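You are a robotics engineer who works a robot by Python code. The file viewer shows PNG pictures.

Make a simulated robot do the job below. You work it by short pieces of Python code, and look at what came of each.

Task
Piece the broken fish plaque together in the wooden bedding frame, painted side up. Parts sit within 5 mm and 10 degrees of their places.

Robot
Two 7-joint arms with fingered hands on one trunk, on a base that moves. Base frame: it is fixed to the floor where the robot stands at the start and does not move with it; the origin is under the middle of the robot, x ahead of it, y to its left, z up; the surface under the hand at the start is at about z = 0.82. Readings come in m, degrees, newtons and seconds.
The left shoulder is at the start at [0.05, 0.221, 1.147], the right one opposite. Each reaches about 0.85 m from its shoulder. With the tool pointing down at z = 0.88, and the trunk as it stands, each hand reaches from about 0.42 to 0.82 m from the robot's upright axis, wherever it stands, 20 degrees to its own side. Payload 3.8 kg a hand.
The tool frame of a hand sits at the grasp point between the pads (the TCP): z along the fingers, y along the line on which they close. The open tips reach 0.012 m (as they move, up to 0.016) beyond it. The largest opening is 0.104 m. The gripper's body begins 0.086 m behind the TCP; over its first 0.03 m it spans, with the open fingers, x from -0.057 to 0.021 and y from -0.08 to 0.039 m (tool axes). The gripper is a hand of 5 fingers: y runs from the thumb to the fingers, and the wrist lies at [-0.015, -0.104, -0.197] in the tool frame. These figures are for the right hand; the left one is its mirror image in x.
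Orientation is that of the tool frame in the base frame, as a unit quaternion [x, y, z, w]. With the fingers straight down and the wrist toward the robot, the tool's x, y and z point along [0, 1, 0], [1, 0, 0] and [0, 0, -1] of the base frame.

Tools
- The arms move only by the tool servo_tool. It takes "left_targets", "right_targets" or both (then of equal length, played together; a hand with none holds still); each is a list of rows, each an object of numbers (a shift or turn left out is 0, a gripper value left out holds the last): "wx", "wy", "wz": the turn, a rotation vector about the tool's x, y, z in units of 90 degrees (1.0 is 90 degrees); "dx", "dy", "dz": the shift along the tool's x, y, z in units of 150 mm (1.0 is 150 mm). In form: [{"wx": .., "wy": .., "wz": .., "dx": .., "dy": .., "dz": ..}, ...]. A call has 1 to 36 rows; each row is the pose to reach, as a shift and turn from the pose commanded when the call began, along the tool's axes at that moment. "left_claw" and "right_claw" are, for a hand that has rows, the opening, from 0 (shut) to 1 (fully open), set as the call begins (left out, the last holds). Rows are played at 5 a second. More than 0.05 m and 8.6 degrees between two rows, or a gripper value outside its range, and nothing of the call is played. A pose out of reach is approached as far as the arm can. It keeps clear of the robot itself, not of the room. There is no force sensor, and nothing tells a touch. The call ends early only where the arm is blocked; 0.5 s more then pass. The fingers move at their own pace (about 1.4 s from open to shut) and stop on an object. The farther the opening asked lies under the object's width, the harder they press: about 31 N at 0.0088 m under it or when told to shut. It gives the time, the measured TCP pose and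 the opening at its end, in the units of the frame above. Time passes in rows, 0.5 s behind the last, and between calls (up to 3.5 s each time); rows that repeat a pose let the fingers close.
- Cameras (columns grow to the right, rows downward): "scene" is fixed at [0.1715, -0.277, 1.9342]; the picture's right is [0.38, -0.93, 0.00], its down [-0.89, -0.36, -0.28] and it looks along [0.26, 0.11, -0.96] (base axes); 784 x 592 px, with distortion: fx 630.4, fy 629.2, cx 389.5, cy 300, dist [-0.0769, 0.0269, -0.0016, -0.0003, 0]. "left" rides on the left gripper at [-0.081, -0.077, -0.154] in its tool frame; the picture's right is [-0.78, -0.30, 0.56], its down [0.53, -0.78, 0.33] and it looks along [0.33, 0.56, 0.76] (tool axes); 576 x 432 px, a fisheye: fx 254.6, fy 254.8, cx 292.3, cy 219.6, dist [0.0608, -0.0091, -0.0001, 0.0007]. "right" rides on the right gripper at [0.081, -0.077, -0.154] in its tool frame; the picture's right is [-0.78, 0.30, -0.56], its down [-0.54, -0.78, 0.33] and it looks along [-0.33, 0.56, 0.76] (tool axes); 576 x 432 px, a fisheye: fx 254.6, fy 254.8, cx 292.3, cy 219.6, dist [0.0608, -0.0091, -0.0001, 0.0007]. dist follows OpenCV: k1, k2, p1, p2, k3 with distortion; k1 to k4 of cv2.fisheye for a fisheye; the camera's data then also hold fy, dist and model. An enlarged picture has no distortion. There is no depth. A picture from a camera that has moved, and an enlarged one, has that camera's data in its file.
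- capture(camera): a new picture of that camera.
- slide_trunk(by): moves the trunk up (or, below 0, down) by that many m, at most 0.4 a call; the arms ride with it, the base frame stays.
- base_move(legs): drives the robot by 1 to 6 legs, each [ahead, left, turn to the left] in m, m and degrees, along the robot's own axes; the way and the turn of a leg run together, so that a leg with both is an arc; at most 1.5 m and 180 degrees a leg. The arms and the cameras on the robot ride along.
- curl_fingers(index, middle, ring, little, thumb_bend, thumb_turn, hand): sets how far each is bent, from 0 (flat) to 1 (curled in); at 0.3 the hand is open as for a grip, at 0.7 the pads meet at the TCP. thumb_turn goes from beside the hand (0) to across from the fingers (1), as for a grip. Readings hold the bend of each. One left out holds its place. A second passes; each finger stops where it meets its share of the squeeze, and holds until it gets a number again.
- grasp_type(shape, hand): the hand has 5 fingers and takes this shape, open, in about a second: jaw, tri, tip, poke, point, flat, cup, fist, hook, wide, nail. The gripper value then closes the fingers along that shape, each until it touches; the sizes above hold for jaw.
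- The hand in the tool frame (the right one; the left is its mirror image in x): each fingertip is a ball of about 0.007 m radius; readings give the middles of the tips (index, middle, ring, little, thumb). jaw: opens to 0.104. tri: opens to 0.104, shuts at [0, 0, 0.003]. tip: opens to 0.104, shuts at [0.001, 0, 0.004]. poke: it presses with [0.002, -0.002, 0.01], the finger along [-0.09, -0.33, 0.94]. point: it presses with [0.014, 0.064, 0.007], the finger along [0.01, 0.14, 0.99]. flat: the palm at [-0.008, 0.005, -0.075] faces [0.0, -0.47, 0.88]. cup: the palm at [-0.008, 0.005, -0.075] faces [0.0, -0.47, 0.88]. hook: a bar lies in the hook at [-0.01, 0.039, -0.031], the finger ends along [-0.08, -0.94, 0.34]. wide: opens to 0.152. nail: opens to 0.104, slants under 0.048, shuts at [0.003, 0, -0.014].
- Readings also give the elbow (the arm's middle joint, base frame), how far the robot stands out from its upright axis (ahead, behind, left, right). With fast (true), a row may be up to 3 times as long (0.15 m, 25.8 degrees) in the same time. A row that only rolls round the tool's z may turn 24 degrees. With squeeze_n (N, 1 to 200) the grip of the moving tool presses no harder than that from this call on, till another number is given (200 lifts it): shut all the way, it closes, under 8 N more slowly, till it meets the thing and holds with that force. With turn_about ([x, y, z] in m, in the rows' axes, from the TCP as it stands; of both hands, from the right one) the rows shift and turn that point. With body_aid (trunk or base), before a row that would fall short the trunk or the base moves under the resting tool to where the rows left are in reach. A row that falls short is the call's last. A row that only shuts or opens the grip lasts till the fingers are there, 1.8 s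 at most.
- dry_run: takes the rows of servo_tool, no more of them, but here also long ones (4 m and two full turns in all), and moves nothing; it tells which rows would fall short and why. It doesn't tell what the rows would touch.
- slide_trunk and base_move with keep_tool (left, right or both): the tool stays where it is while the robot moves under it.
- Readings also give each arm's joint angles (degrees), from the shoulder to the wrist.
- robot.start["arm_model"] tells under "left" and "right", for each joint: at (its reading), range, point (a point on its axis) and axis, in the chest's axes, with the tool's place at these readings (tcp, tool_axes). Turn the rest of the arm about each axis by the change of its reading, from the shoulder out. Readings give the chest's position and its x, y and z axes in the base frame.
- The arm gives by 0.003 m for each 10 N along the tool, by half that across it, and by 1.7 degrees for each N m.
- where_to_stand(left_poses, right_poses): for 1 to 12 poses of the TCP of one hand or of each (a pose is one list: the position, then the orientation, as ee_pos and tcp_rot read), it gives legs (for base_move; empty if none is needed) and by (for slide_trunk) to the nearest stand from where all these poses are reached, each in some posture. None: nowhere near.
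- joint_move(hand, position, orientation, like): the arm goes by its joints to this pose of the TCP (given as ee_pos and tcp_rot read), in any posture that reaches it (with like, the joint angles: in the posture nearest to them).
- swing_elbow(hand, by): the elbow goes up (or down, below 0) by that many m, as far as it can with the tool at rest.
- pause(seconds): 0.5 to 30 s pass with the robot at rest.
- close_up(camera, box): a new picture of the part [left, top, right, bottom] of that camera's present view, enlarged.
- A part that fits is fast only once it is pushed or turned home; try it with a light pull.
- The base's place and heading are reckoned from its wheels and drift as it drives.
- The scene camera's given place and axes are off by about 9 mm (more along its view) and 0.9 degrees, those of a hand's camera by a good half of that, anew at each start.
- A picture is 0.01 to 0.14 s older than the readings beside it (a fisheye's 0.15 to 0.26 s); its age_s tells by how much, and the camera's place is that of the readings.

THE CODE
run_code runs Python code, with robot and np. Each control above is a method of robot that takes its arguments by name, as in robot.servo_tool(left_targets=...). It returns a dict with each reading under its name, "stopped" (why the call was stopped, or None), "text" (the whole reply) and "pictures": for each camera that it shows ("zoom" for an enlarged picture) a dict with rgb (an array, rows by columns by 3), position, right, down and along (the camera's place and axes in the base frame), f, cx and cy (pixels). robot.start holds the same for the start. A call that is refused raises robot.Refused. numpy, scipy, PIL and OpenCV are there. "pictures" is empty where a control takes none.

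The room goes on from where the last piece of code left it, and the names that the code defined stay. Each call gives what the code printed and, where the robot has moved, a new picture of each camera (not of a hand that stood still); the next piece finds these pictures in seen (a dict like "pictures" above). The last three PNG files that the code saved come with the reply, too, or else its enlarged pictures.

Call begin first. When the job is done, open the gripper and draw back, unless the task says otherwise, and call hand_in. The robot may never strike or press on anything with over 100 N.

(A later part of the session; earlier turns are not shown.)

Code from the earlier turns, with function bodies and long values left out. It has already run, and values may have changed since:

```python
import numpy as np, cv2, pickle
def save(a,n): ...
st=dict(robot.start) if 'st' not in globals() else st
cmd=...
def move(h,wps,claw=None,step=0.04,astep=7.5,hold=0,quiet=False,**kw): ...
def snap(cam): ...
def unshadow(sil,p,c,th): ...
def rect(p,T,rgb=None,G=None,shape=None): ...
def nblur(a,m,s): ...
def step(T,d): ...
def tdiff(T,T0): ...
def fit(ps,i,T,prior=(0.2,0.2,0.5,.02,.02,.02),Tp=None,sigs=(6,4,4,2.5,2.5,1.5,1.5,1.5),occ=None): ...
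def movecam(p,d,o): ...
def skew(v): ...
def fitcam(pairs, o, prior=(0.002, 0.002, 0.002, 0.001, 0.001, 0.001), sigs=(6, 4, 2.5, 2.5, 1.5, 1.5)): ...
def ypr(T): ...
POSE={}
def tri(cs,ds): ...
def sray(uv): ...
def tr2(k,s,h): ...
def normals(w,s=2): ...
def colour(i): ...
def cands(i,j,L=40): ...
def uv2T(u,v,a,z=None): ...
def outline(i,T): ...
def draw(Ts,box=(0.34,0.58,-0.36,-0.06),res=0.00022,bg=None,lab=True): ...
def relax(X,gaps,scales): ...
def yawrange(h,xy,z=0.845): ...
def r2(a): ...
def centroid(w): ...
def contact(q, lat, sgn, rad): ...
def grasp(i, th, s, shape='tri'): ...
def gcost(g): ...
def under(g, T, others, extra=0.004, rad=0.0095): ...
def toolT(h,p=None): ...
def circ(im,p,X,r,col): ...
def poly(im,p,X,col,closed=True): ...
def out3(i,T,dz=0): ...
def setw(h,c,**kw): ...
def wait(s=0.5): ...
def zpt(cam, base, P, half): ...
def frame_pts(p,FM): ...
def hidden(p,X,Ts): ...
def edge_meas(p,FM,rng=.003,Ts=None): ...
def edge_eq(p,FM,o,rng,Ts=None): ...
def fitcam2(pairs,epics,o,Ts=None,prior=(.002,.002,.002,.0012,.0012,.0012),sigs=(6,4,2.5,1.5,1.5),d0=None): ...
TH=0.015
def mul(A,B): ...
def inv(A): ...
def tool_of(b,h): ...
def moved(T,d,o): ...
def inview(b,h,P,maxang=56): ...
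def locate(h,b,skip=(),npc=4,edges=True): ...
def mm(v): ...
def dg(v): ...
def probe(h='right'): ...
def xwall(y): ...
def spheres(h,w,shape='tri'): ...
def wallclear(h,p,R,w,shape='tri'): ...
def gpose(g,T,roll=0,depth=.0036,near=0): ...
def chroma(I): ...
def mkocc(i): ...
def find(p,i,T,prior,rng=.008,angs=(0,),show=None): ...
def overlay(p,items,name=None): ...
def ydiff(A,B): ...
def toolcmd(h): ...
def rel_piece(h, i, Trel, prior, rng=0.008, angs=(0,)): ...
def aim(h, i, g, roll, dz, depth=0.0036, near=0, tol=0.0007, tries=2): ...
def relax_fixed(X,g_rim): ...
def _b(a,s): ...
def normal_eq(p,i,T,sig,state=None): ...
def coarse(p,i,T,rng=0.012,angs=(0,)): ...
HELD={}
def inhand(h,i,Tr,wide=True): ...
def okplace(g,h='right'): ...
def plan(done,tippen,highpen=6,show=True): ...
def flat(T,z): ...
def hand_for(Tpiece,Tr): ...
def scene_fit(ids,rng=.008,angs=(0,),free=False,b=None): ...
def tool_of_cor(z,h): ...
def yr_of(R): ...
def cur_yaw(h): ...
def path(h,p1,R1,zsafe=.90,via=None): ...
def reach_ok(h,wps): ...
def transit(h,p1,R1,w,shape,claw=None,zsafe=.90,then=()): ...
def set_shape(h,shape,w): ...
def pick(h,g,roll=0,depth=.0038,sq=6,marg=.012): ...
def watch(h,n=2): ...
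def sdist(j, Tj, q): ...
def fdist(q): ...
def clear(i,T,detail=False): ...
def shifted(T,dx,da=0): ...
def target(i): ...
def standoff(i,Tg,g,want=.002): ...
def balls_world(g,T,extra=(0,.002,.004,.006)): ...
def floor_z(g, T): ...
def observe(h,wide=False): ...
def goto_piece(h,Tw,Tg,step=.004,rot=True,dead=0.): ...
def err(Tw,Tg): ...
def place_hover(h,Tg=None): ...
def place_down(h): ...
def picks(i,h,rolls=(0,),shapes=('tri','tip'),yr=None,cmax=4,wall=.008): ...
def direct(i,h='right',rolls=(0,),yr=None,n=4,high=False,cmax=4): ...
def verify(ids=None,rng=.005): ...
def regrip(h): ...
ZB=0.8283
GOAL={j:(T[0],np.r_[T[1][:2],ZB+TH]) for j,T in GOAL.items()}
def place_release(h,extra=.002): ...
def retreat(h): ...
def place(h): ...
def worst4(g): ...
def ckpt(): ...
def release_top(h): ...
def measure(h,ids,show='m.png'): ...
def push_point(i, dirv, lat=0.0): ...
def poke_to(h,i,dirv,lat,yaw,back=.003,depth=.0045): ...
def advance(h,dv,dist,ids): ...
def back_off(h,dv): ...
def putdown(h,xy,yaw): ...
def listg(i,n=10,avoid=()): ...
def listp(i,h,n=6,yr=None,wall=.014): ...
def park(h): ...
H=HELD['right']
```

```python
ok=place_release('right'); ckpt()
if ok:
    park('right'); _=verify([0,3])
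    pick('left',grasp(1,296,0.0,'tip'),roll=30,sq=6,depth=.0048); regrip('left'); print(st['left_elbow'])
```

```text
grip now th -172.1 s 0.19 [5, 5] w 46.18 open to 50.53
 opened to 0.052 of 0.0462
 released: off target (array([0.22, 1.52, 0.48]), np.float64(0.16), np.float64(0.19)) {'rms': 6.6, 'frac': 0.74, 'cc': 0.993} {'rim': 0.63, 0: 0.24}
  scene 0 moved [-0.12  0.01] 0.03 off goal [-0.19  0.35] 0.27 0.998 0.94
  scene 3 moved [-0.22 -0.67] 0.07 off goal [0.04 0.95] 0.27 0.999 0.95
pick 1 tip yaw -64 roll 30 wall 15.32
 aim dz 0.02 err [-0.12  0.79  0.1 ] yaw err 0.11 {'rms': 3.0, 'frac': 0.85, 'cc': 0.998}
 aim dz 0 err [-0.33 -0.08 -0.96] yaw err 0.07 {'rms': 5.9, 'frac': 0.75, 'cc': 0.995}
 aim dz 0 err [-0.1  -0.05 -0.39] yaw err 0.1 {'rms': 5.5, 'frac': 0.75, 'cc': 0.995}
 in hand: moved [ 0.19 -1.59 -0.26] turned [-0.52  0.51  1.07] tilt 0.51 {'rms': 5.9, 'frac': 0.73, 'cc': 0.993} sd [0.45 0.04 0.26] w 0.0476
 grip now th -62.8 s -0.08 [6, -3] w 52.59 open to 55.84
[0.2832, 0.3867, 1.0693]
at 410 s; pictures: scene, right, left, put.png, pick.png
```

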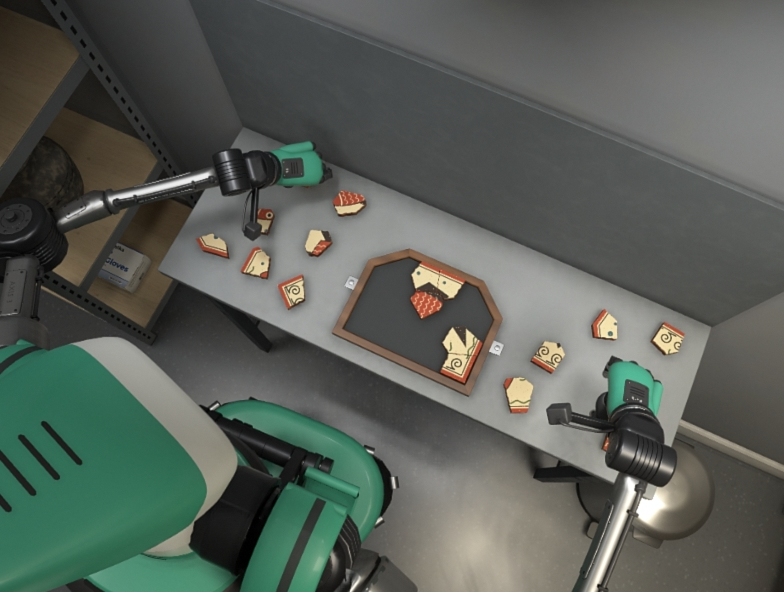

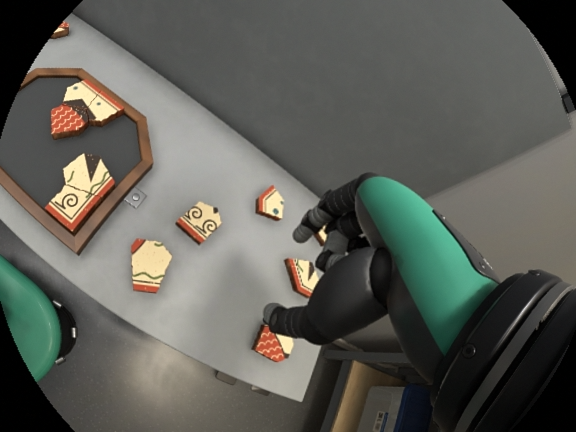

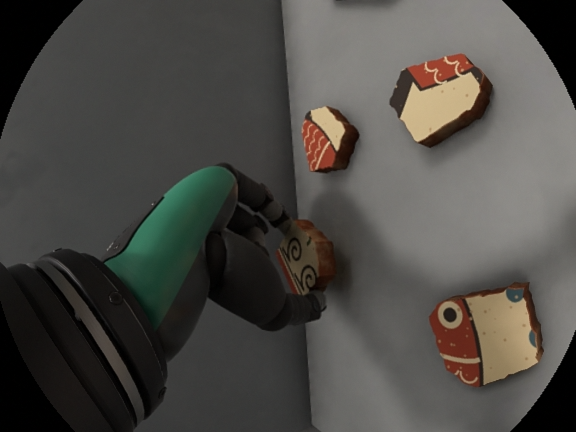

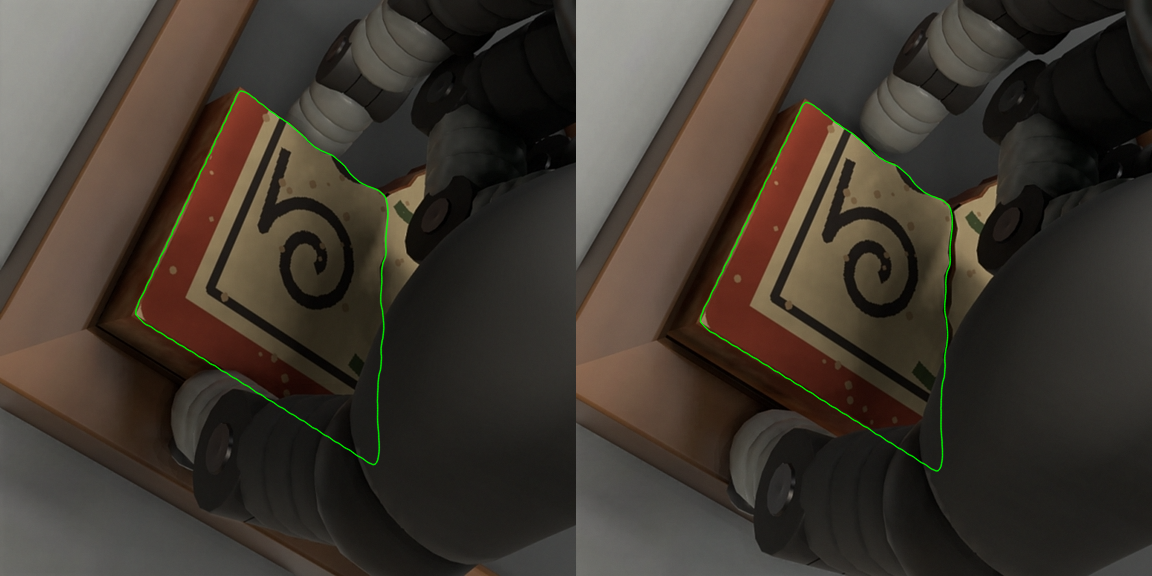

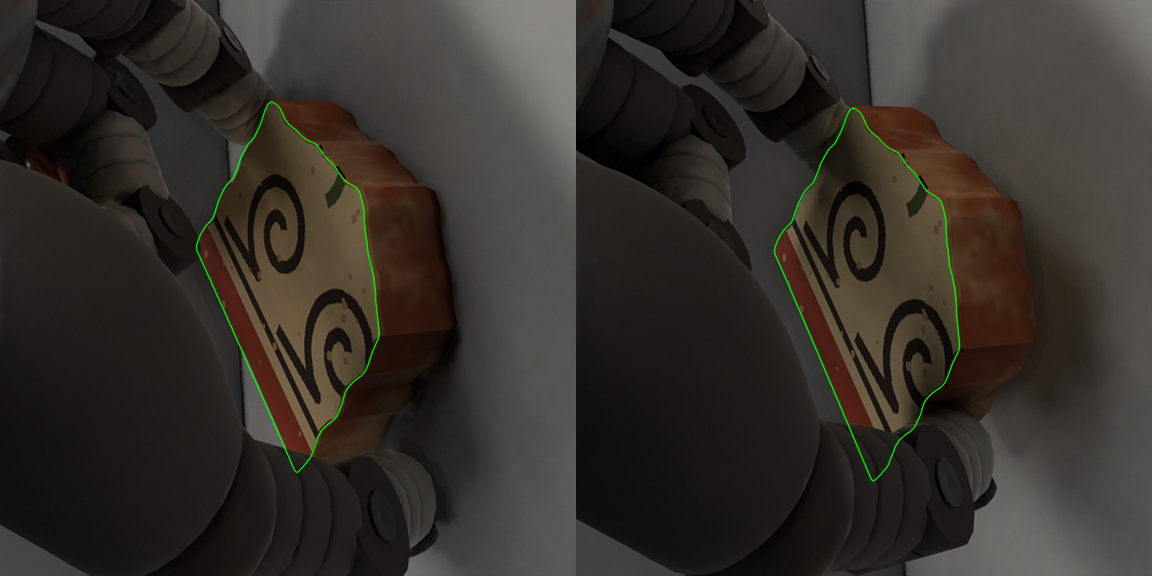

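```python
lib21=r'''
def target(i,gap=.45):
    def f(x):
        T=shifted(GOAL[i],x[:2]/1e3,x[2]); c=clear(i,T,True)
        return (x[0]**2+x[1]**2+(x[2]*.45)**2)*.3+sum(max(0,(.5 if k=='rim' else gap)-v)**2*4 for k,v in c.items())
    from scipy.optimize import minimize
    x=minimize(f,np.zeros(3),method='Nelder-Mead',options=dict(initial_simplex=np.r_[np.zeros((1,3)),np.eye(3)*.5],xatol=.03,fatol=.003)).x
    return shifted(GOAL[i],x[:2]/1e3,x[2])
'''
open('lib21.py','w').write(lib21); exec(lib21)
putdown('left',[0.44,-0.138],70); park('left')
pick('right',grasp(1,224,0.0,'tip'),sq=5,depth=.0034)
regrip('right'); place_hover('right'); place_down('right')
H=HELD['right']; save(overlay(H['z'],[(1,H['Tw'],(0,255,0))]),'a.png')
```

```text
grip now th -62.8 s -0.08 [6, -3] w 52.59 open to 55.84
 in hand: moved [-0.21  0.01  0.23] turned [-0.07  0.58  0.49] tilt 0.6 {'rms': 4.1, 'frac': 0.75, 'cc': 0.995} sd [0.12 0.27 0.17] w 0.0473
  locate [(4, 0.991), (16, 0.992), (10, 0.994)] 529 0.09 sd [0.03 0.03 0.02] true-cmd [-0.68  0.16 -0.62]
 grip now th -62.4 s -0.06 [8, -5] w 52.53 open to 55.82
  seen 1 moved [0.89 1.43] 0.11 off goal [ 49.   119.42] -69.42 0.997 
pick 1 tip yaw -66 roll 0 wall 165.76
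 aim dz 0.02 err [-2.62 -0.22 -0.53] yaw err 0.11 {'rms': 7.2, 'frac': 0.77, 'cc': 0.993}
 aim dz 0.02 err [-0.33 -0.52  1.08] yaw err 0.1 {'rms': 7.4, 'frac': 0.76, 'cc': 0.993}
 aim dz 0 err [-0.88  0.    0.97] yaw err 0.07 {'rms': 8.9, 'frac': 0.73, 'cc': 0.988}
 aim dz 0 err [ 0.39  0.44 -0.39] yaw err 0.07 {'rms': 10.8, 'frac': 0.7, 'cc': 0.985}
 in hand: moved [-0.89 -1.09 -0.05] turned [0.09 0.3  0.39] tilt 0.31 {'rms': 10.2, 'frac': 0.67, 'cc': 0.986} sd [0.21 0.47 0.76] w 0.0414
 grip now th -135.6 s 0.87 [4, 8] w 47.12 open to 49.29
target [0.2  0.35 0.  ] -0.07 {'rim': 0.54, 0: 0.64, 3: 0.42} standoff [1.55 5.8 ] {'rim': 1.76, 0: 2.85, 3: 6.15} fingers over rim 835.4
 in hand: moved [-0.1  -0.05  0.02] turned [ 0.1   0.4  -0.06] tilt 0.41 {'rms': 3.0, 'frac': 0.72, 'cc': 0.997} sd [0.11 0.11 0.23] w 0.0413
  locate [(4, 0.994), (10, 0.996), (16, 0.993)] 635 0.05 sd [0.05 0.05 0.05] true-cmd [ 1.96 -1.23 -0.53]
 hover err (array([ 1.92, -1.33, -0.55]), np.float64(0.08), np.float64(0.7)) {'rim': 3.71, 0: 0.51, 3: 4.61}
 in hand: moved [-0.5  -0.1  -0.03] turned [ 0.12 -0.32 -1.51] tilt 0.59 {'rms': 3.0, 'frac': 0.73, 'cc': 0.997} sd [0.11 0.11 0.22] w 0.0413
  locate [(4, 0.977), (10, 0.995), (16, 0.996)] 636 0.06 sd [0.05 0.06 0.05] true-cmd [ 1.69 -0.66  0.92]
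 hover err (array([-0.33,  0.06,  1.47]), np.float64(1.61), np.float64(0.37)) {'rim': 0.7, 0: 3.05, 3: 5.87}
 in hand: moved [ 0.24  0.09 -0.05] turned [ 0.07  0.2  -0.07] tilt 0.06 {'rms': 3.0, 'frac': 0.73, 'cc': 0.997} sd [0.11 0.11 0.22] w 0.0414
  locate [(4, 0.971), (10, 0.994), (16, 0.997)] 632 0.05 sd [0.05 0.06 0.05] true-cmd [ 1.4  -0.39  0.73]
 hover err (array([-0.19,  0.56, -0.15]), np.float64(0.16), np.float64(0.51)) {'rim': 1.47, 0: 3.34, 3: 6.71}
 release gap 4.39
 in hand: moved [0.43 0.47 0.09] turned [0.21 0.5  1.14] tilt 0.24 {'rms': 3.0, 'frac': 0.74, 'cc': 0.997} sd [0.11 0.11 0.23] w 0.0419
  locate [(4, 0.982), (10, 0.997), (16, 0.996)] 768 0.11 sd [0.05 0.05 0.06] true-cmd [ 0.3  -0.93  0.94]
 down err (array([-0.64, -0.1 ,  0.13]), np.float64(-0.96), np.float64(0.57)) {'rim': 0.84, 0: 3.32, 3: 6.16}
 in hand: moved [ 1.3   0.14 -0.02] turned [ 0.01 -1.15  1.99] tilt 1.5 {'rms': 3.0, 'frac': 0.74, 'cc': 0.997} sd [0.11 0.11 0.22] w 0.0419
  locate [(4, 0.99), (10, 0.995), (16, 0.996)] 731 0.09 sd [0.05 0.05 0.06] true-cmd [-0.04  0.33  1.33]
 home err (array([-0.28,  2.57,  0.38]), np.float64(-2.47), np.float64(1.25)) {'rim': -0.79, 0: 2.3, 3: 2.48}
 in hand: moved [-1.03 -0.37  0.17] turned [ 0.19  2.28 -1.42] tilt 2.04 {'rms': 3.0, 'frac': 0.74, 'cc': 0.997} sd [0.11 0.1  0.22] w 0.0419
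  locate [(4, 0.981), (10, 0.996), (16, 0.997)] 708 0.09 sd [0.06 0.05 0.06] true-cmd [-0.52  0.63  1.56]
 home err (array([-0.74, -0.74,  0.05]), np.float64(1.59), np.float64(2.33)) {'rim': -0.86, 0: 0.81, 3: -0.85}
 in hand: moved [-0.74 -1.01 -0.07] turned [ 0.02  0.92 -1.56] tilt 0.67 {'rms': 3.0, 'frac': 0.75, 'cc': 0.997} sd [0.11 0.11 0.21] w 0.0417
  locate [(4, 0.991), (10, 0.996), (16, 0.995)] 723 0.1 sd [0.05 0.05 0.06] true-cmd [-0.3   1.06  1.86]
 home err (array([-0.74, -0.44,  0.41]), np.float64(1.48), np.float64(1.04)) {'rim': -0.84, 0: 0.93, 3: -0.55}
at 449 s; pictures: scene, right, left, m.png, pick.png, a.png
```

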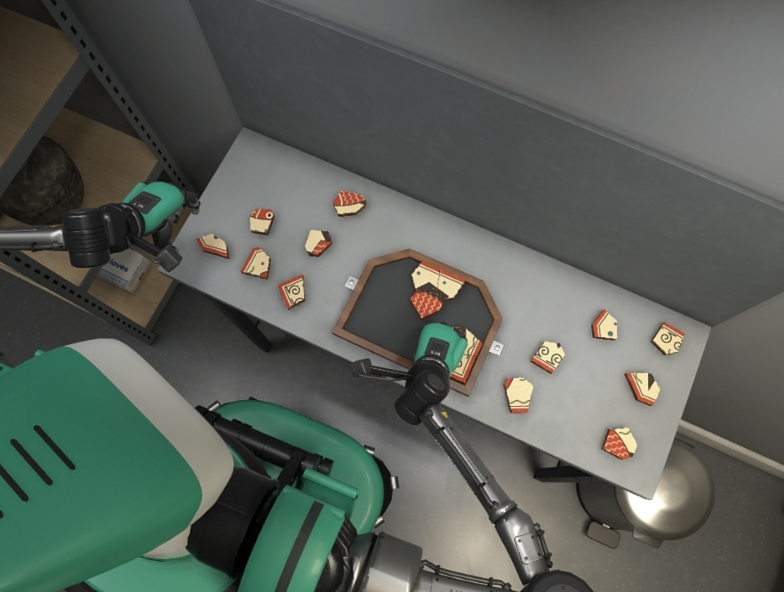

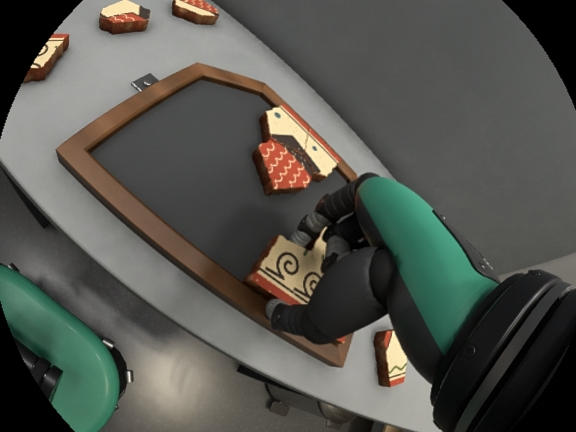

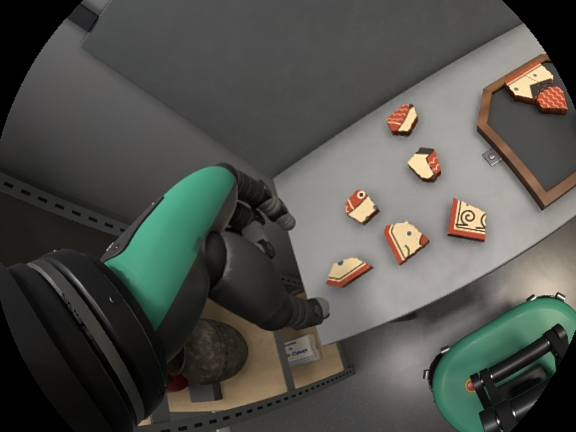

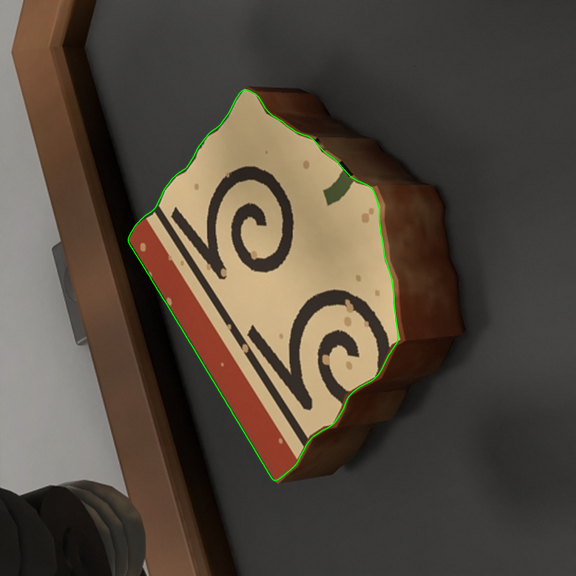

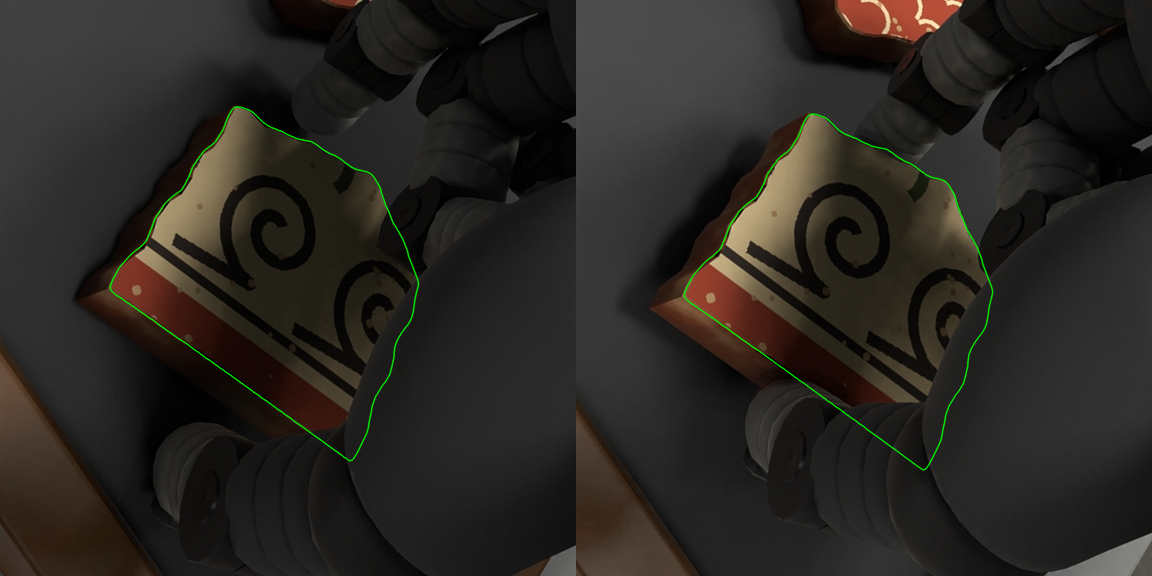

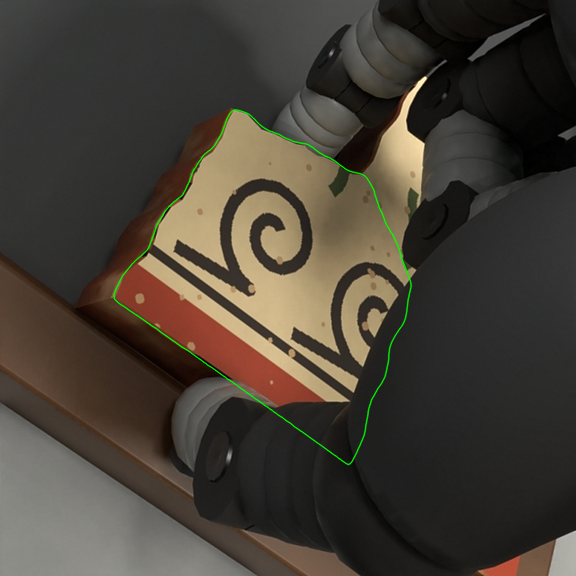

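```python
def release_top(h):
    H=HELD[h]; below=H['Tw'][1][2]-(H['Tt'][1][2]-.0118)
    return max(ZB+TH+.0003,H['fz']+.0012+below)
def recentre(h,dz=0,n=2):
    H=HELD[h]; Tf=(H['Tg'][0],np.r_[H['Tg'][1][:2],release_top(h)+dz])
    for k in range(n):
        goto_piece(h,H['Tw'],Tf,step=.002); Tw=observe(h); e=err(Tw,Tf); print(' home err',e,clear(H['i'],Tw,True))
        if np.linalg.norm(e[0][:2])<.6 and abs(e[1])<.8: return True
if recentre('right',0,3): print(place_release('right')); ckpt()
```

```text
in hand: moved [-0.19 -0.43  0.21] turned [-0.94 -0.18  0.01] tilt 1.26 {'rms': 3.0, 'frac': 0.74, 'cc': 0.997} sd [0.11 0.12 0.21] w 0.0404
  locate [(4, 0.97), (10, 0.997), (16, 0.995)] 730 0.09 sd [0.05 0.06 0.06] true-cmd [-0.39  0.52  2.03]
 home err (array([-0.54, -0.82, -0.02]), np.float64(0.26), np.float64(0.93)) {'rim': -0.06, 0: 0.72, 3: -0.58}
 in hand: moved [0.2  0.16 0.15] turned [-0.01 -0.49  0.46] tilt 0.9 {'rms': 3.0, 'frac': 0.74, 'cc': 0.997} sd [0.1  0.12 0.21] w 0.0405
  locate [(4, 0.986), (10, 0.997), (16, 0.994)] 734 0.09 sd [0.05 0.05 0.06] true-cmd [-0.59 -0.82  1.6 ]
 home err (array([-0.08, -1.12, -0.59]), np.float64(-0.66), np.float64(0.8)) {'rim': 0.37, 0: 0.3, 3: -0.59}
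 in hand: moved [0.03 0.2  0.02] turned [ 0.08 -0.19  0.35] tilt 0.28 {'rms': 3.0, 'frac': 0.74, 'cc': 0.997} sd [0.11 0.11 0.22] w 0.0405
  locate [(4, 0.991), (10, 0.998), (16, 0.995)] 761 0.08 sd [0.05 0.05 0.05] true-cmd [ 0.13 -1.1   0.89]
 home err (array([ 0.9 , -0.22, -0.72]), np.float64(-0.11), np.float64(0.21)) {'rim': 1.51, 0: -0.3, 3: 0.31}
at 452 s; pictures: scene, 1669_zoom.png, 1670_zoom.png, 1671_zoom.png
```

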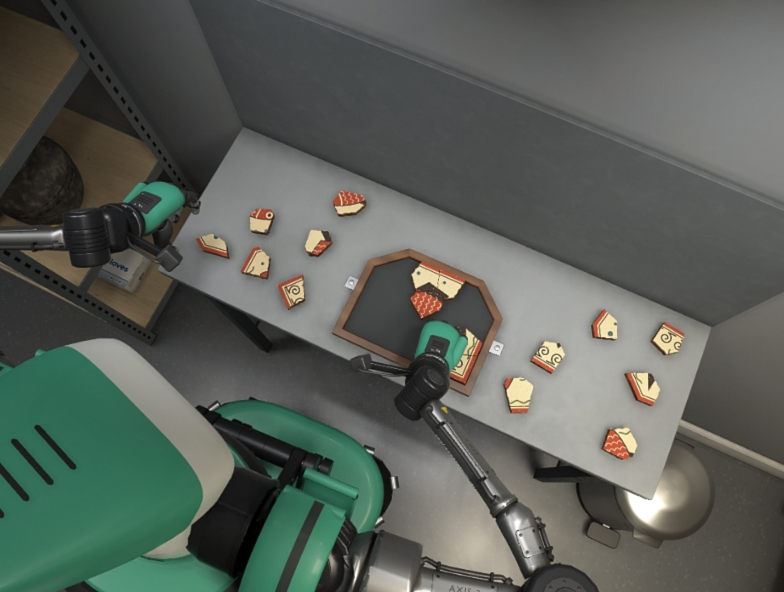

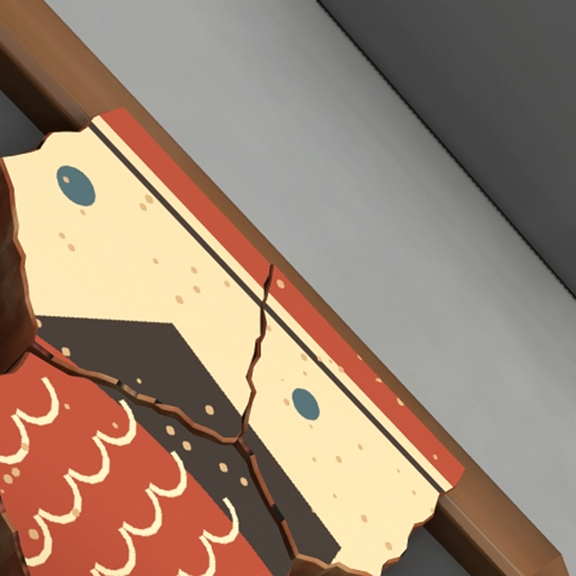

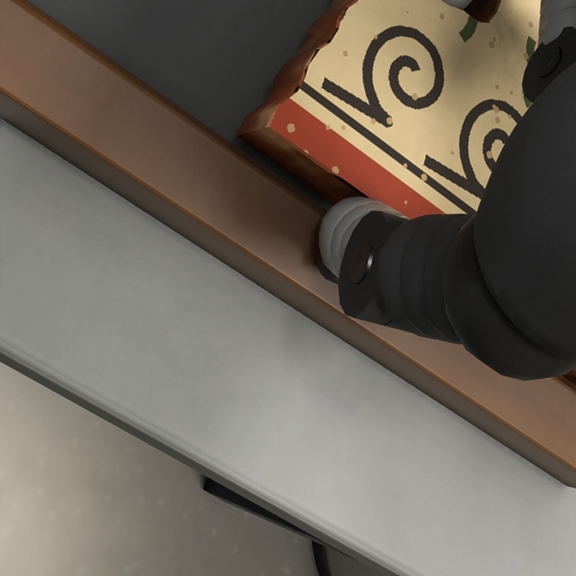

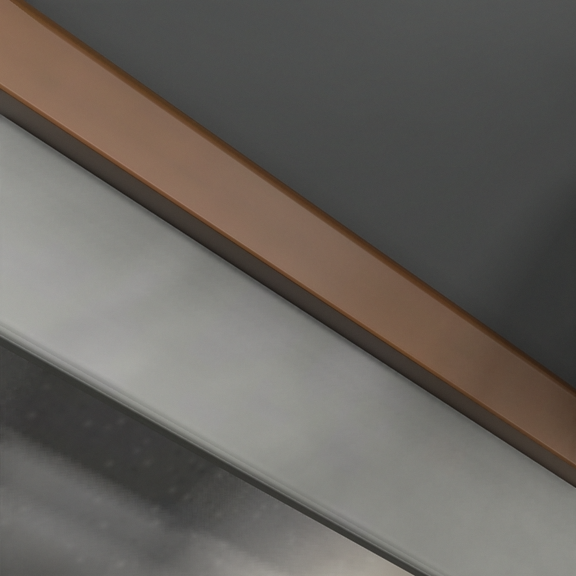

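```python
ok=place_release('right'); ckpt()
if ok:
    park('right'); _=verify([0,3,1])
    for j in (0,3,1): print(j,clear(j,POSE[j],True))
    opts=direct(17,n=4)
    save(zpt('scene',snap('scene'),[0.455,-0.21,.84],.14)['rgb'],'a.png')
```

```text
grip now th -136.3 s 1.13 [3, 5] w 47.05 open to 50.94
 opened to 0.0532 of 0.047
 released: off target (array([ 1.77, -0.2 ,  0.03]), np.float64(-0.63), np.float64(0.09)) {'rms': 3.0, 'frac': 0.82, 'cc': 0.997} {'rim': 2.17, 0: -0.88, 3: 0.24}
  scene 0 moved [ 0.49 -0.28] -0.66 off goal [0.3  0.08] -0.39 0.998 0.93
  scene 3 moved [-0.02 -1.5 ] 0.02 off goal [ 0.01 -0.55] 0.28 0.999 0.95
  scene 1 moved [-0.14 -0.04] 0.03 off goal [1.83 0.12] -0.68 0.999 0.94
0 {'rim': 0.5, 3: 1.23, 1: -0.16}
3 {'rim': -0.25, 0: 1.19, 1: 1.67}
1 {'rim': 2.05, 0: -0.16, 3: 1.68}
   17 tri th 88 s 0 c 0.3 [1, 3, 8] w 53 roll 0 pick 88 place -38 wall 196 hit [6, 13]
   17 tip th 88 s 0 c 0.3 [7, 8] w 53 roll 0 pick 88 place -38 wall 196 hit [6, 13]
   17 tip th 72 s 4 c 2.0 [7, -6] w 54 roll 0 pick 72 place -54 wall 214 hit [2, 6, 13]
at 459 s; pictures: scene, right, put.png, a.png
```

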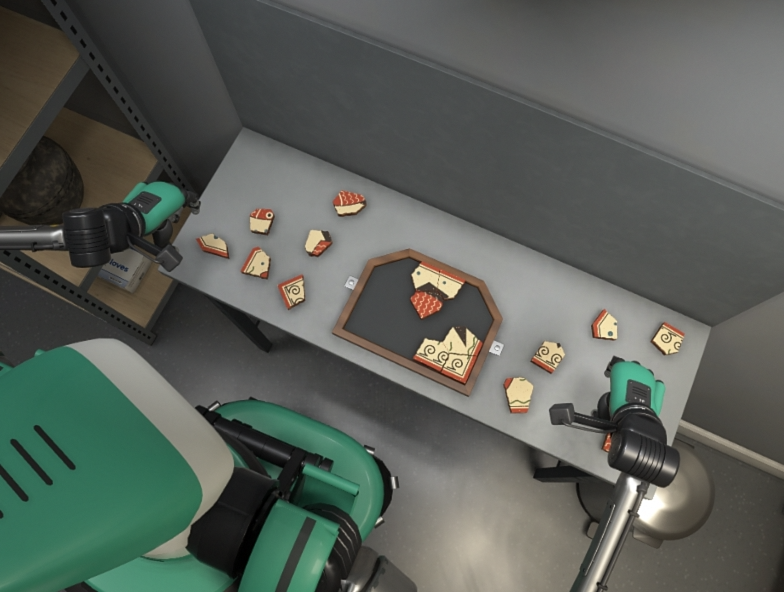

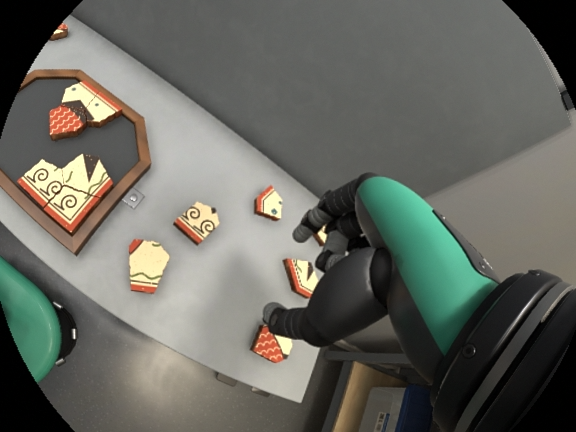

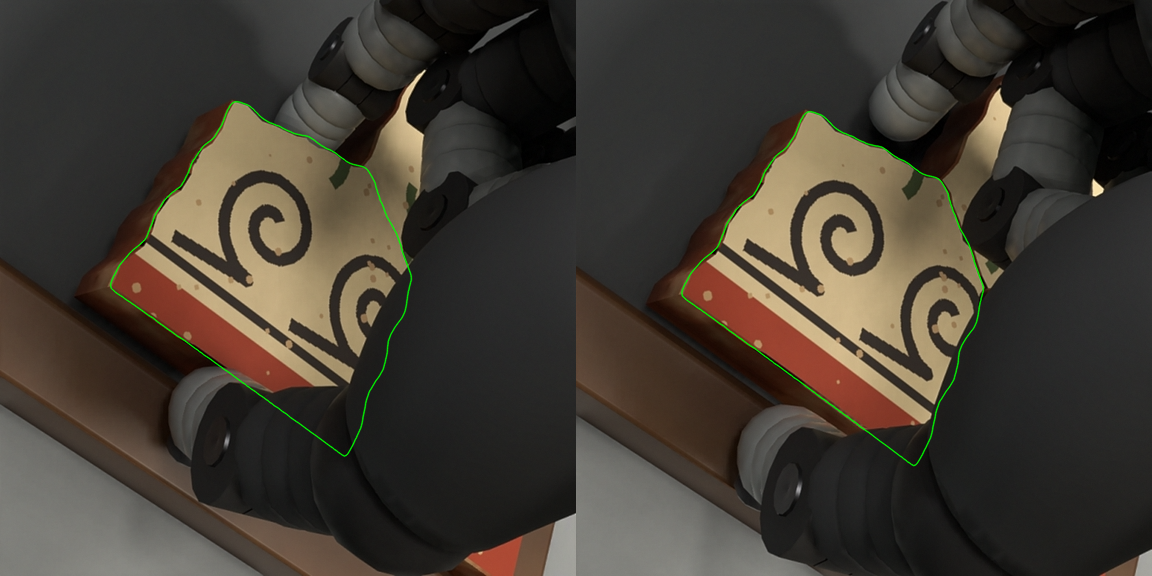

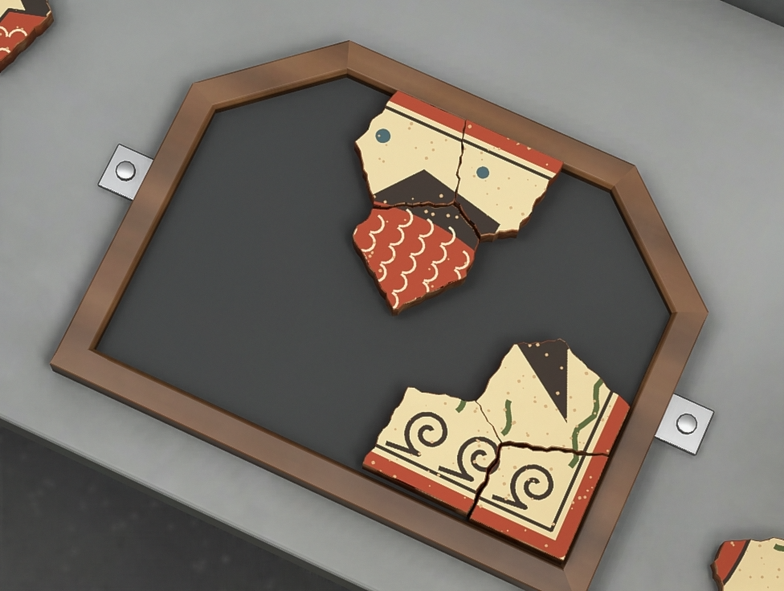

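```python
dv=poke_to('right',1,[-1,-0.06],-0.005,0,back=.003)
advance('right',dv,.004,[1])
```

```text
push 1 normal off by -7.2
 tips [[0.0019, -0.0005, 0.0023], [-0.0089, -0.0037, -0.0466], [-0.0252, -0.0066, -0.0547], [-0.0372, -0.0078, -0.0624], [0.0078, -0.003, -0.0408]]
  seen 1 moved [-0.08 -0.04] -0.03 off goal [1.75 0.08] -0.71 0.995 {'rim': 1.95, 0: -0.16, 3: 1.66}
 true-cmd [-1.54 -1.76  0.99]
  seen 1 moved [0.   0.02] -0.01 off goal [1.75 0.09] -0.72 0.991 {'rim': 1.95, 0: -0.15, 3: 1.67}
at 468 s; pictures: scene, right, m.png
```

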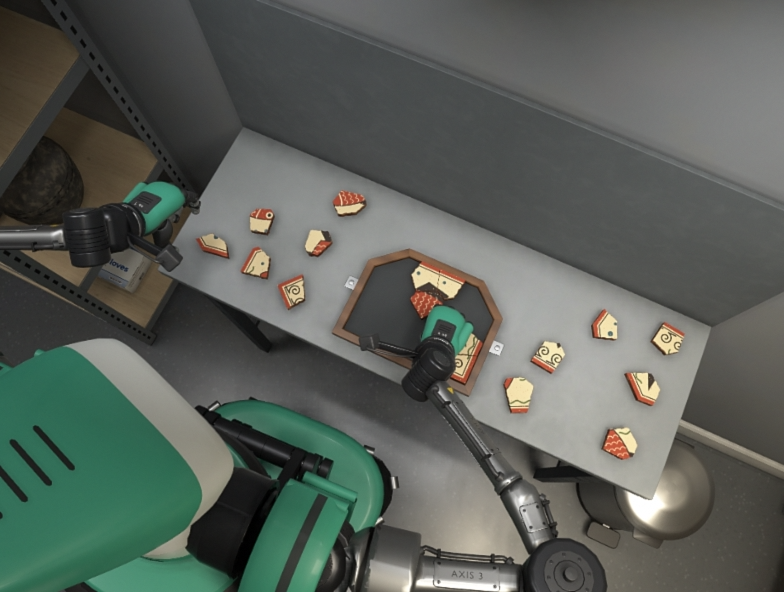

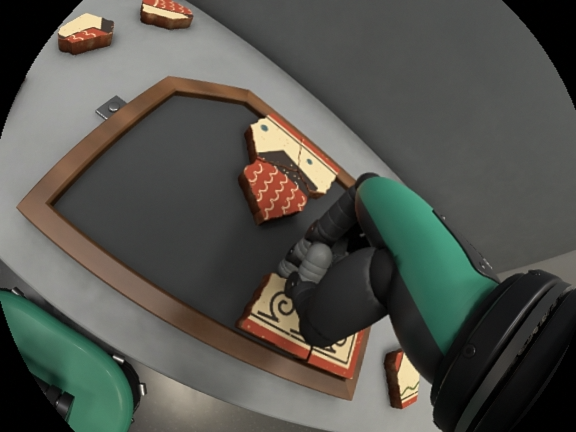

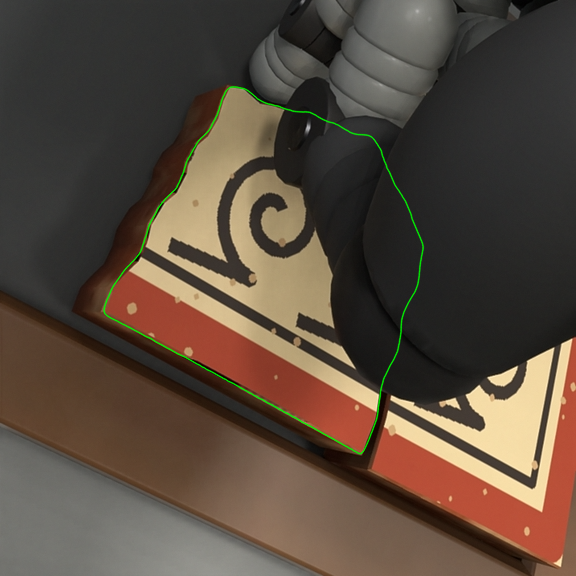

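```python
def push_until(h,i,dv,want=0.0,maxn=4,ids=None):
    for k in range(maxn):
        rem=(GOAL[i][1]-POSE[i][1])[:2]@dv+want
        if rem<.00035: break
        advance(h,dv,min(max(rem,.0008),.002),ids or [i])
push_until('right',1,dv)
back_off('right',dv); ckpt()
pick('right',grasp(17,88,0.0,'tri'),sq=6)
regrip('right'); place_hover('right')
H=HELD['right']; save(overlay(H['z'],[(17,H['Tw'],(0,255,0))]),'a.png')
```

```text
seen 1 moved [-0.01 -0.05] 0.01 off goal [1.74 0.04] -0.71 0.987 {'rim': 1.95, 0: -0.2, 3: 1.62}
  seen 1 moved [-0.46 -0.07] 0.03 off goal [ 1.28 -0.03] -0.68 0.987 {'rim': 1.51, 0: 0.28, 3: 1.63}
  seen 1 moved [-1.15 -0.22] 0.39 off goal [ 0.13 -0.25] -0.29 0.986 {'rim': 0.53, 0: 1.14, 3: 1.32}
pick 17 tri yaw 88 roll 0 wall 196.05
 aim dz 0.02 err [ 2.87  1.62 -1.41] yaw err 0.04 {'rms': 5.1, 'frac': 0.8, 'cc': 0.993}
 aim dz 0.02 err [ 0.48 -0.61 -0.26] yaw err 0.06 {'rms': 5.0, 'frac': 0.79, 'cc': 0.991}
 aim dz 0 err [-0.12 -2.   -0.73] yaw err 0.08 {'rms': 5.9, 'frac': 0.73, 'cc': 0.993}
 aim dz 0 err [0.33 0.87 0.89] yaw err 0.06 {'rms': 5.3, 'frac': 0.73, 'cc': 0.993}
 aim dz 0 err [-0.45  0.32  0.17] yaw err 0.06 {'rms': 5.7, 'frac': 0.73, 'cc': 0.993}
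 in hand: moved [-0.46 -1.15  0.  ] turned [ 0.12  0.24 -0.07] tilt 0.27 {'rms': 6.0, 'frac': 0.73, 'cc': 0.987} sd [0.24 0.21 0.44] w 0.0476
 grip now th 87.9 s 0.45 [0, 2, 5] w 52.74 open to 55.01
target [0. 0. 0.] 0.0 {'rim': 44.11, 4: 1.23, 0: 0.77, 1: 0.83} standoff [0.5 0. ] {'rim': 44.61, 4: 0.89, 0: 0.93, 1: 1.32} fingers over 0 837.08
 in hand: moved [ 0.67 -0.81 -0.62] turned [0.71 0.56 0.72] tilt 0.9 {'rms': 8.5, 'frac': 0.66, 'cc': 0.975} sd [0.06 0.46 0.64] w 0.0474
  locate [(4, 0.995), (10, 0.997), (16, 0.994)] 870 0.06 sd [0.03 0.03 0.03] true-cmd [-1.65 -1.12  0.06]
 hover err (array([-1.88, -0.11,  0.68]), np.float64(-0.52), np.float64(1.33)) {'rim': 42.81, 4: 2.2, 0: 0.24, 1: -0.53}
 in hand: moved [-0.03  0.06  0.06] turned [-0.11  0.04 -0.09] tilt 0.63 {'rms': 8.6, 'frac': 0.68, 'cc': 0.98} sd [0.06 0.37 0.49] w 0.0474
  locate [(4, 0.992), (10, 0.998), (16, 0.996)] 856 0.05 sd [0.03 0.03 0.03] true-cmd [-1.23 -0.93  1.17]
 hover err (array([0.43, 0.15, 1.05]), np.float64(0.09), np.float64(0.53)) {'rim': 45.02, 4: 0.43, 0: 1.27, 1: 1.73}
 in hand: moved [-0.   -0.01  0.  ] turned [0.   0.04 0.  ] tilt 0.25 {'rms': 8.8, 'frac': 0.68, 'cc': 0.977} sd [0.06 0.37 0.49] w 0.0474
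  locate [(4, 0.995), (10, 0.997), (16, 0.997)] 856 0.06 sd [0.03 0.03 0.03] true-cmd [-1.74 -1.17  0.65]
 hover err (array([-0.53, -0.23, -0.54]), np.float64(0.1), np.float64(0.2)) {'rim': 44.08, 4: 1.38, 0: 0.56, 1: 0.84}
at 499 s; pictures: scene, right, m.png, pick.png, a.png
```

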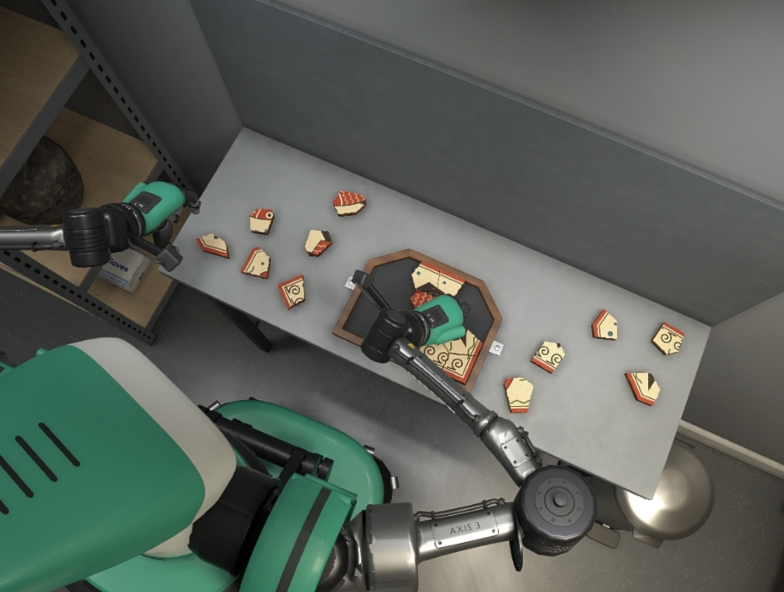

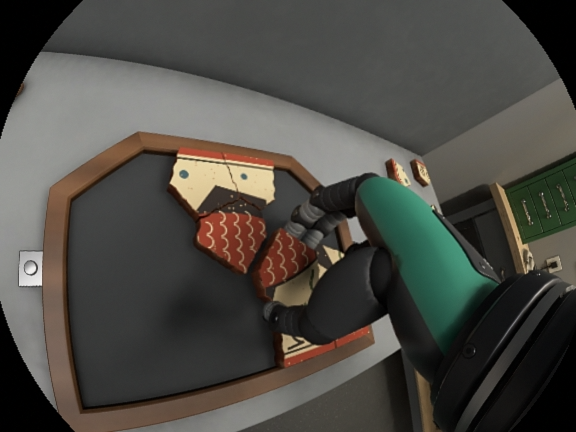

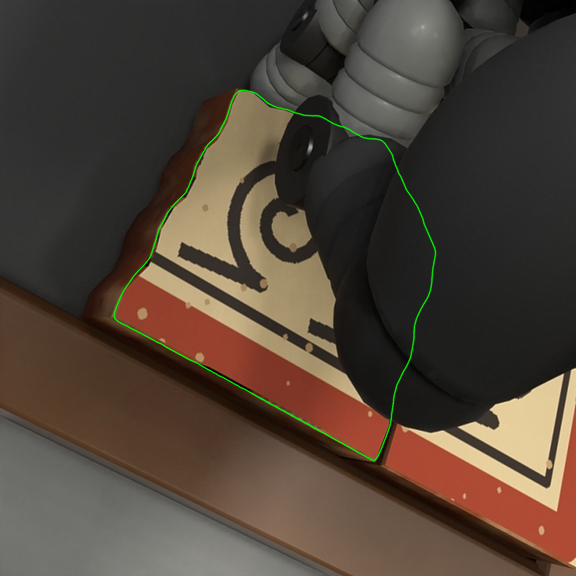

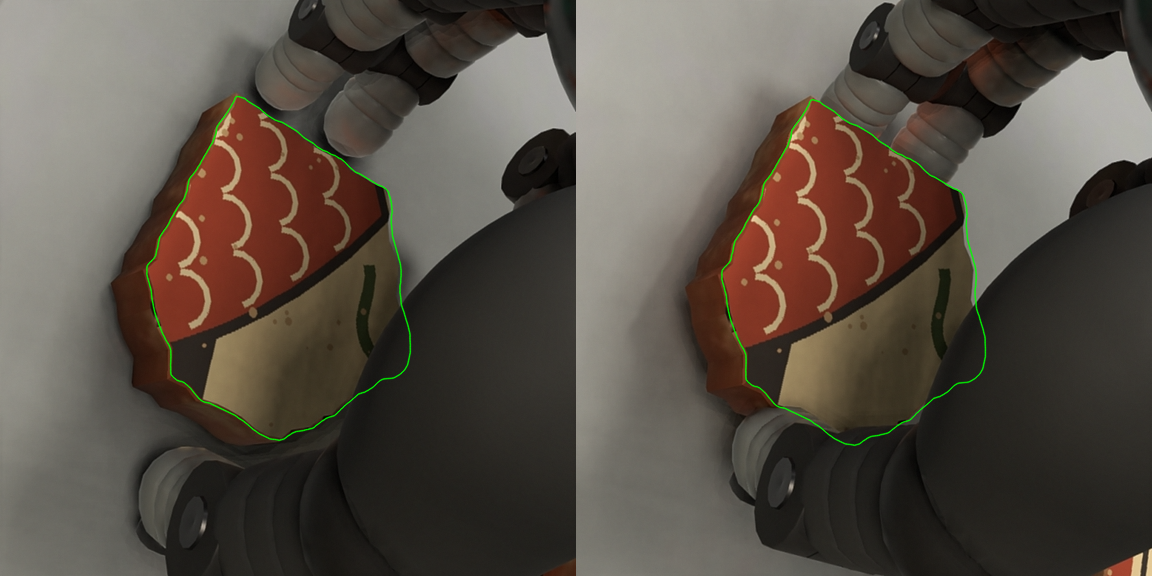

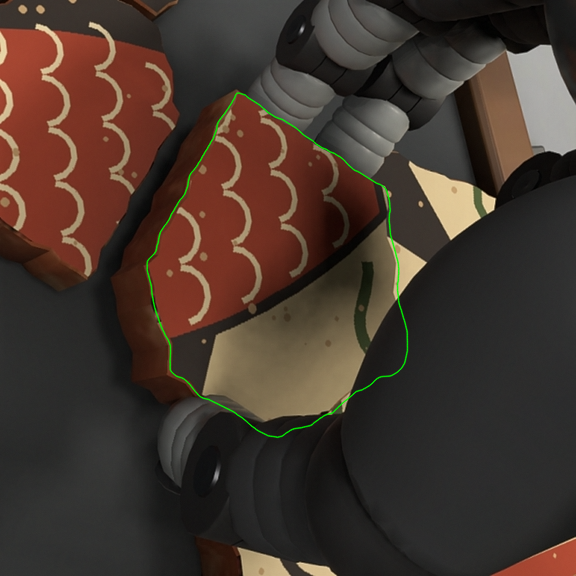

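```python
lib22=r'''
def engage(h,depth=.0025,tries=3):
    H=HELD[h]; i=H['i']; To=H['To']
    for k in range(tries):
        zt=max(release_top(h),ZB+2*TH-depth); Te=(To[0],np.r_[To[1][:2],zt]); Tr0=H['Tr']; z0=H['Tt'][1][2]-cmd[h][0][2]
        goto_piece(h,H['Tw'],Te,step=.002); Tw=observe(h,True); e=err(Tw,Te); d=tdiff(H['Tr'],Tr0); low=out3(i,Tw,-TH)[:,2]
        print(' engage err',e,clear(i,Tw,True),'bottom below neighbours by',mm(ZB+TH-low.max()),mm(ZB+TH-low.min()))
        if ZB+TH-low.max()>.0008 and e[2]<1.8: return True
        if np.abs(d[:2]).max()>.02 or abs(d[5])>.0008:
            print(' caught: up again'); Th=shifted(To,[0,0,.0175]); move(h,(cmd[h][0]+[0,0,.005],cmd[h][1]),quiet=True,step=.003); Tw=observe(h,True); goto_piece(h,Tw,Th); observe(h)
    return False
def place_down(h,tol=.8):
    H=HELD[h]; i=H['i']; zt=release_top(h); Tg,To=H['Tg'],H['To']; print(' release gap',mm(zt-ZB-TH))
    zl=max(zt,ZB+TH+.0015); Tw=H['Tw']; Tr0=H['Tr']; Td=(To[0],np.r_[To[1][:2],zl])
    if Tw[1][2]-zl>.001:
        goto_piece(h,Tw,Td,step=.003); Tw=observe(h,wide=True); print(' down err',err(Tw,Td),clear(i,Tw,True))
        if np.abs(tdiff(H['Tr'],Tr0)[:2]).max()>.04 or abs(H['Tr'][1][2]-Tr0[1][2])>.0015 or Tw[1][2]-zl>.002: raise RuntimeError('something is in the way')
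    Tf=(Tg[0],np.r_[Tg[1][:2],release_top(h)])
    for k in range(3):
        e=err(Tw,Tf)
        if np.linalg.norm(e[0][:2])<tol and abs(e[1])<1 and abs(e[0][2])<.9 and clear(i,Tw)>-.0003: break
        goto_piece(h,Tw,Tf,step=.002); Tw=observe(h); print(' home err',err(Tw,Tf),clear(i,Tw,True))
    return Tw
def place(h):
    regrip(h); place_hover(h); H=HELD[h]
    if min([v for k,v in clear(H['i'],H['To'],True).items() if k!='rim']+[9])<1.7 and not engage(h): raise RuntimeError('not engaged')
    place_down(h); return place_release(h)
'''
open('lib22.py','w').write(lib22); exec(lib22)
H=HELD['right']; print(mm(sdist(0,POSE[0],balls_world(H['g'],H['Tg'],(0,.002,.004,.005)))))
H['fz']=ZB+.002
if engage('right'): place_down('right')
save(overlay(H['z'],[(17,H['Tw'],(0,255,0))]),'a.png')
```

```text
[26.48  8.8  44.1  26.81  9.61 45.53 27.24 10.53 47.   27.51 10.85 47.74]
 in hand: moved [ 0.03 -0.04 -0.06] turned [0.07 0.02 0.04] tilt 0.1 {'rms': 9.1, 'frac': 0.68, 'cc': 0.972} sd [0.07 0.48 0.65] w 0.0474
  locate [(4, 0.995), (10, 0.998), (16, 0.996)] 864 0.06 sd [0.03 0.02 0.03] true-cmd [-1.29 -0.66  0.57]
 engage err (array([ 0.45,  0.56, -0.01]), np.float64(-0.27), np.float64(0.14)) {'rim': 45.07, 4: 0.13, 0: 1.59, 1: 1.78} bottom below neighbours by 2.44 2.59
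 release gap 1.0
 in hand: moved [-0.08  0.1   0.16] turned [-0.16 -0.07 -0.09] tilt 0.29 {'rms': 9.0, 'frac': 0.68, 'cc': 0.974} sd [0.07 0.48 0.64] w 0.0474
  locate [(4, 0.996), (10, 0.997), (16, 0.995)] 777 0.05 sd [0.02 0.02 0.03] true-cmd [-0.8  -0.56  0.95]
 down err (array([ 0.52, -0.02,  0.23]), np.float64(-0.2), np.float64(0.03)) {'rim': 45.16, 4: 0.43, 0: 1.13, 1: 1.85}
 in hand: moved [-0.04  0.22 -0.1 ] turned [ 0.28  0.01 -0.08] tilt 0.19 {'rms': 8.9, 'frac': 0.68, 'cc': 0.976} sd [0.06 0.37 0.5 ] w 0.0473
  locate [(4, 0.996), (10, 0.998), (16, 0.997)] 784 0.05 sd [0.02 0.02 0.03] true-cmd [-0.79 -0.08  0.7 ]
 home err (array([ 0.16,  0.32, -0.15]), np.float64(0.41), np.float64(0.28)) {'rim': 44.19, 4: 0.8, 0: 1.17, 1: 0.93}
at 503 s; pictures: scene, right, a.png
```

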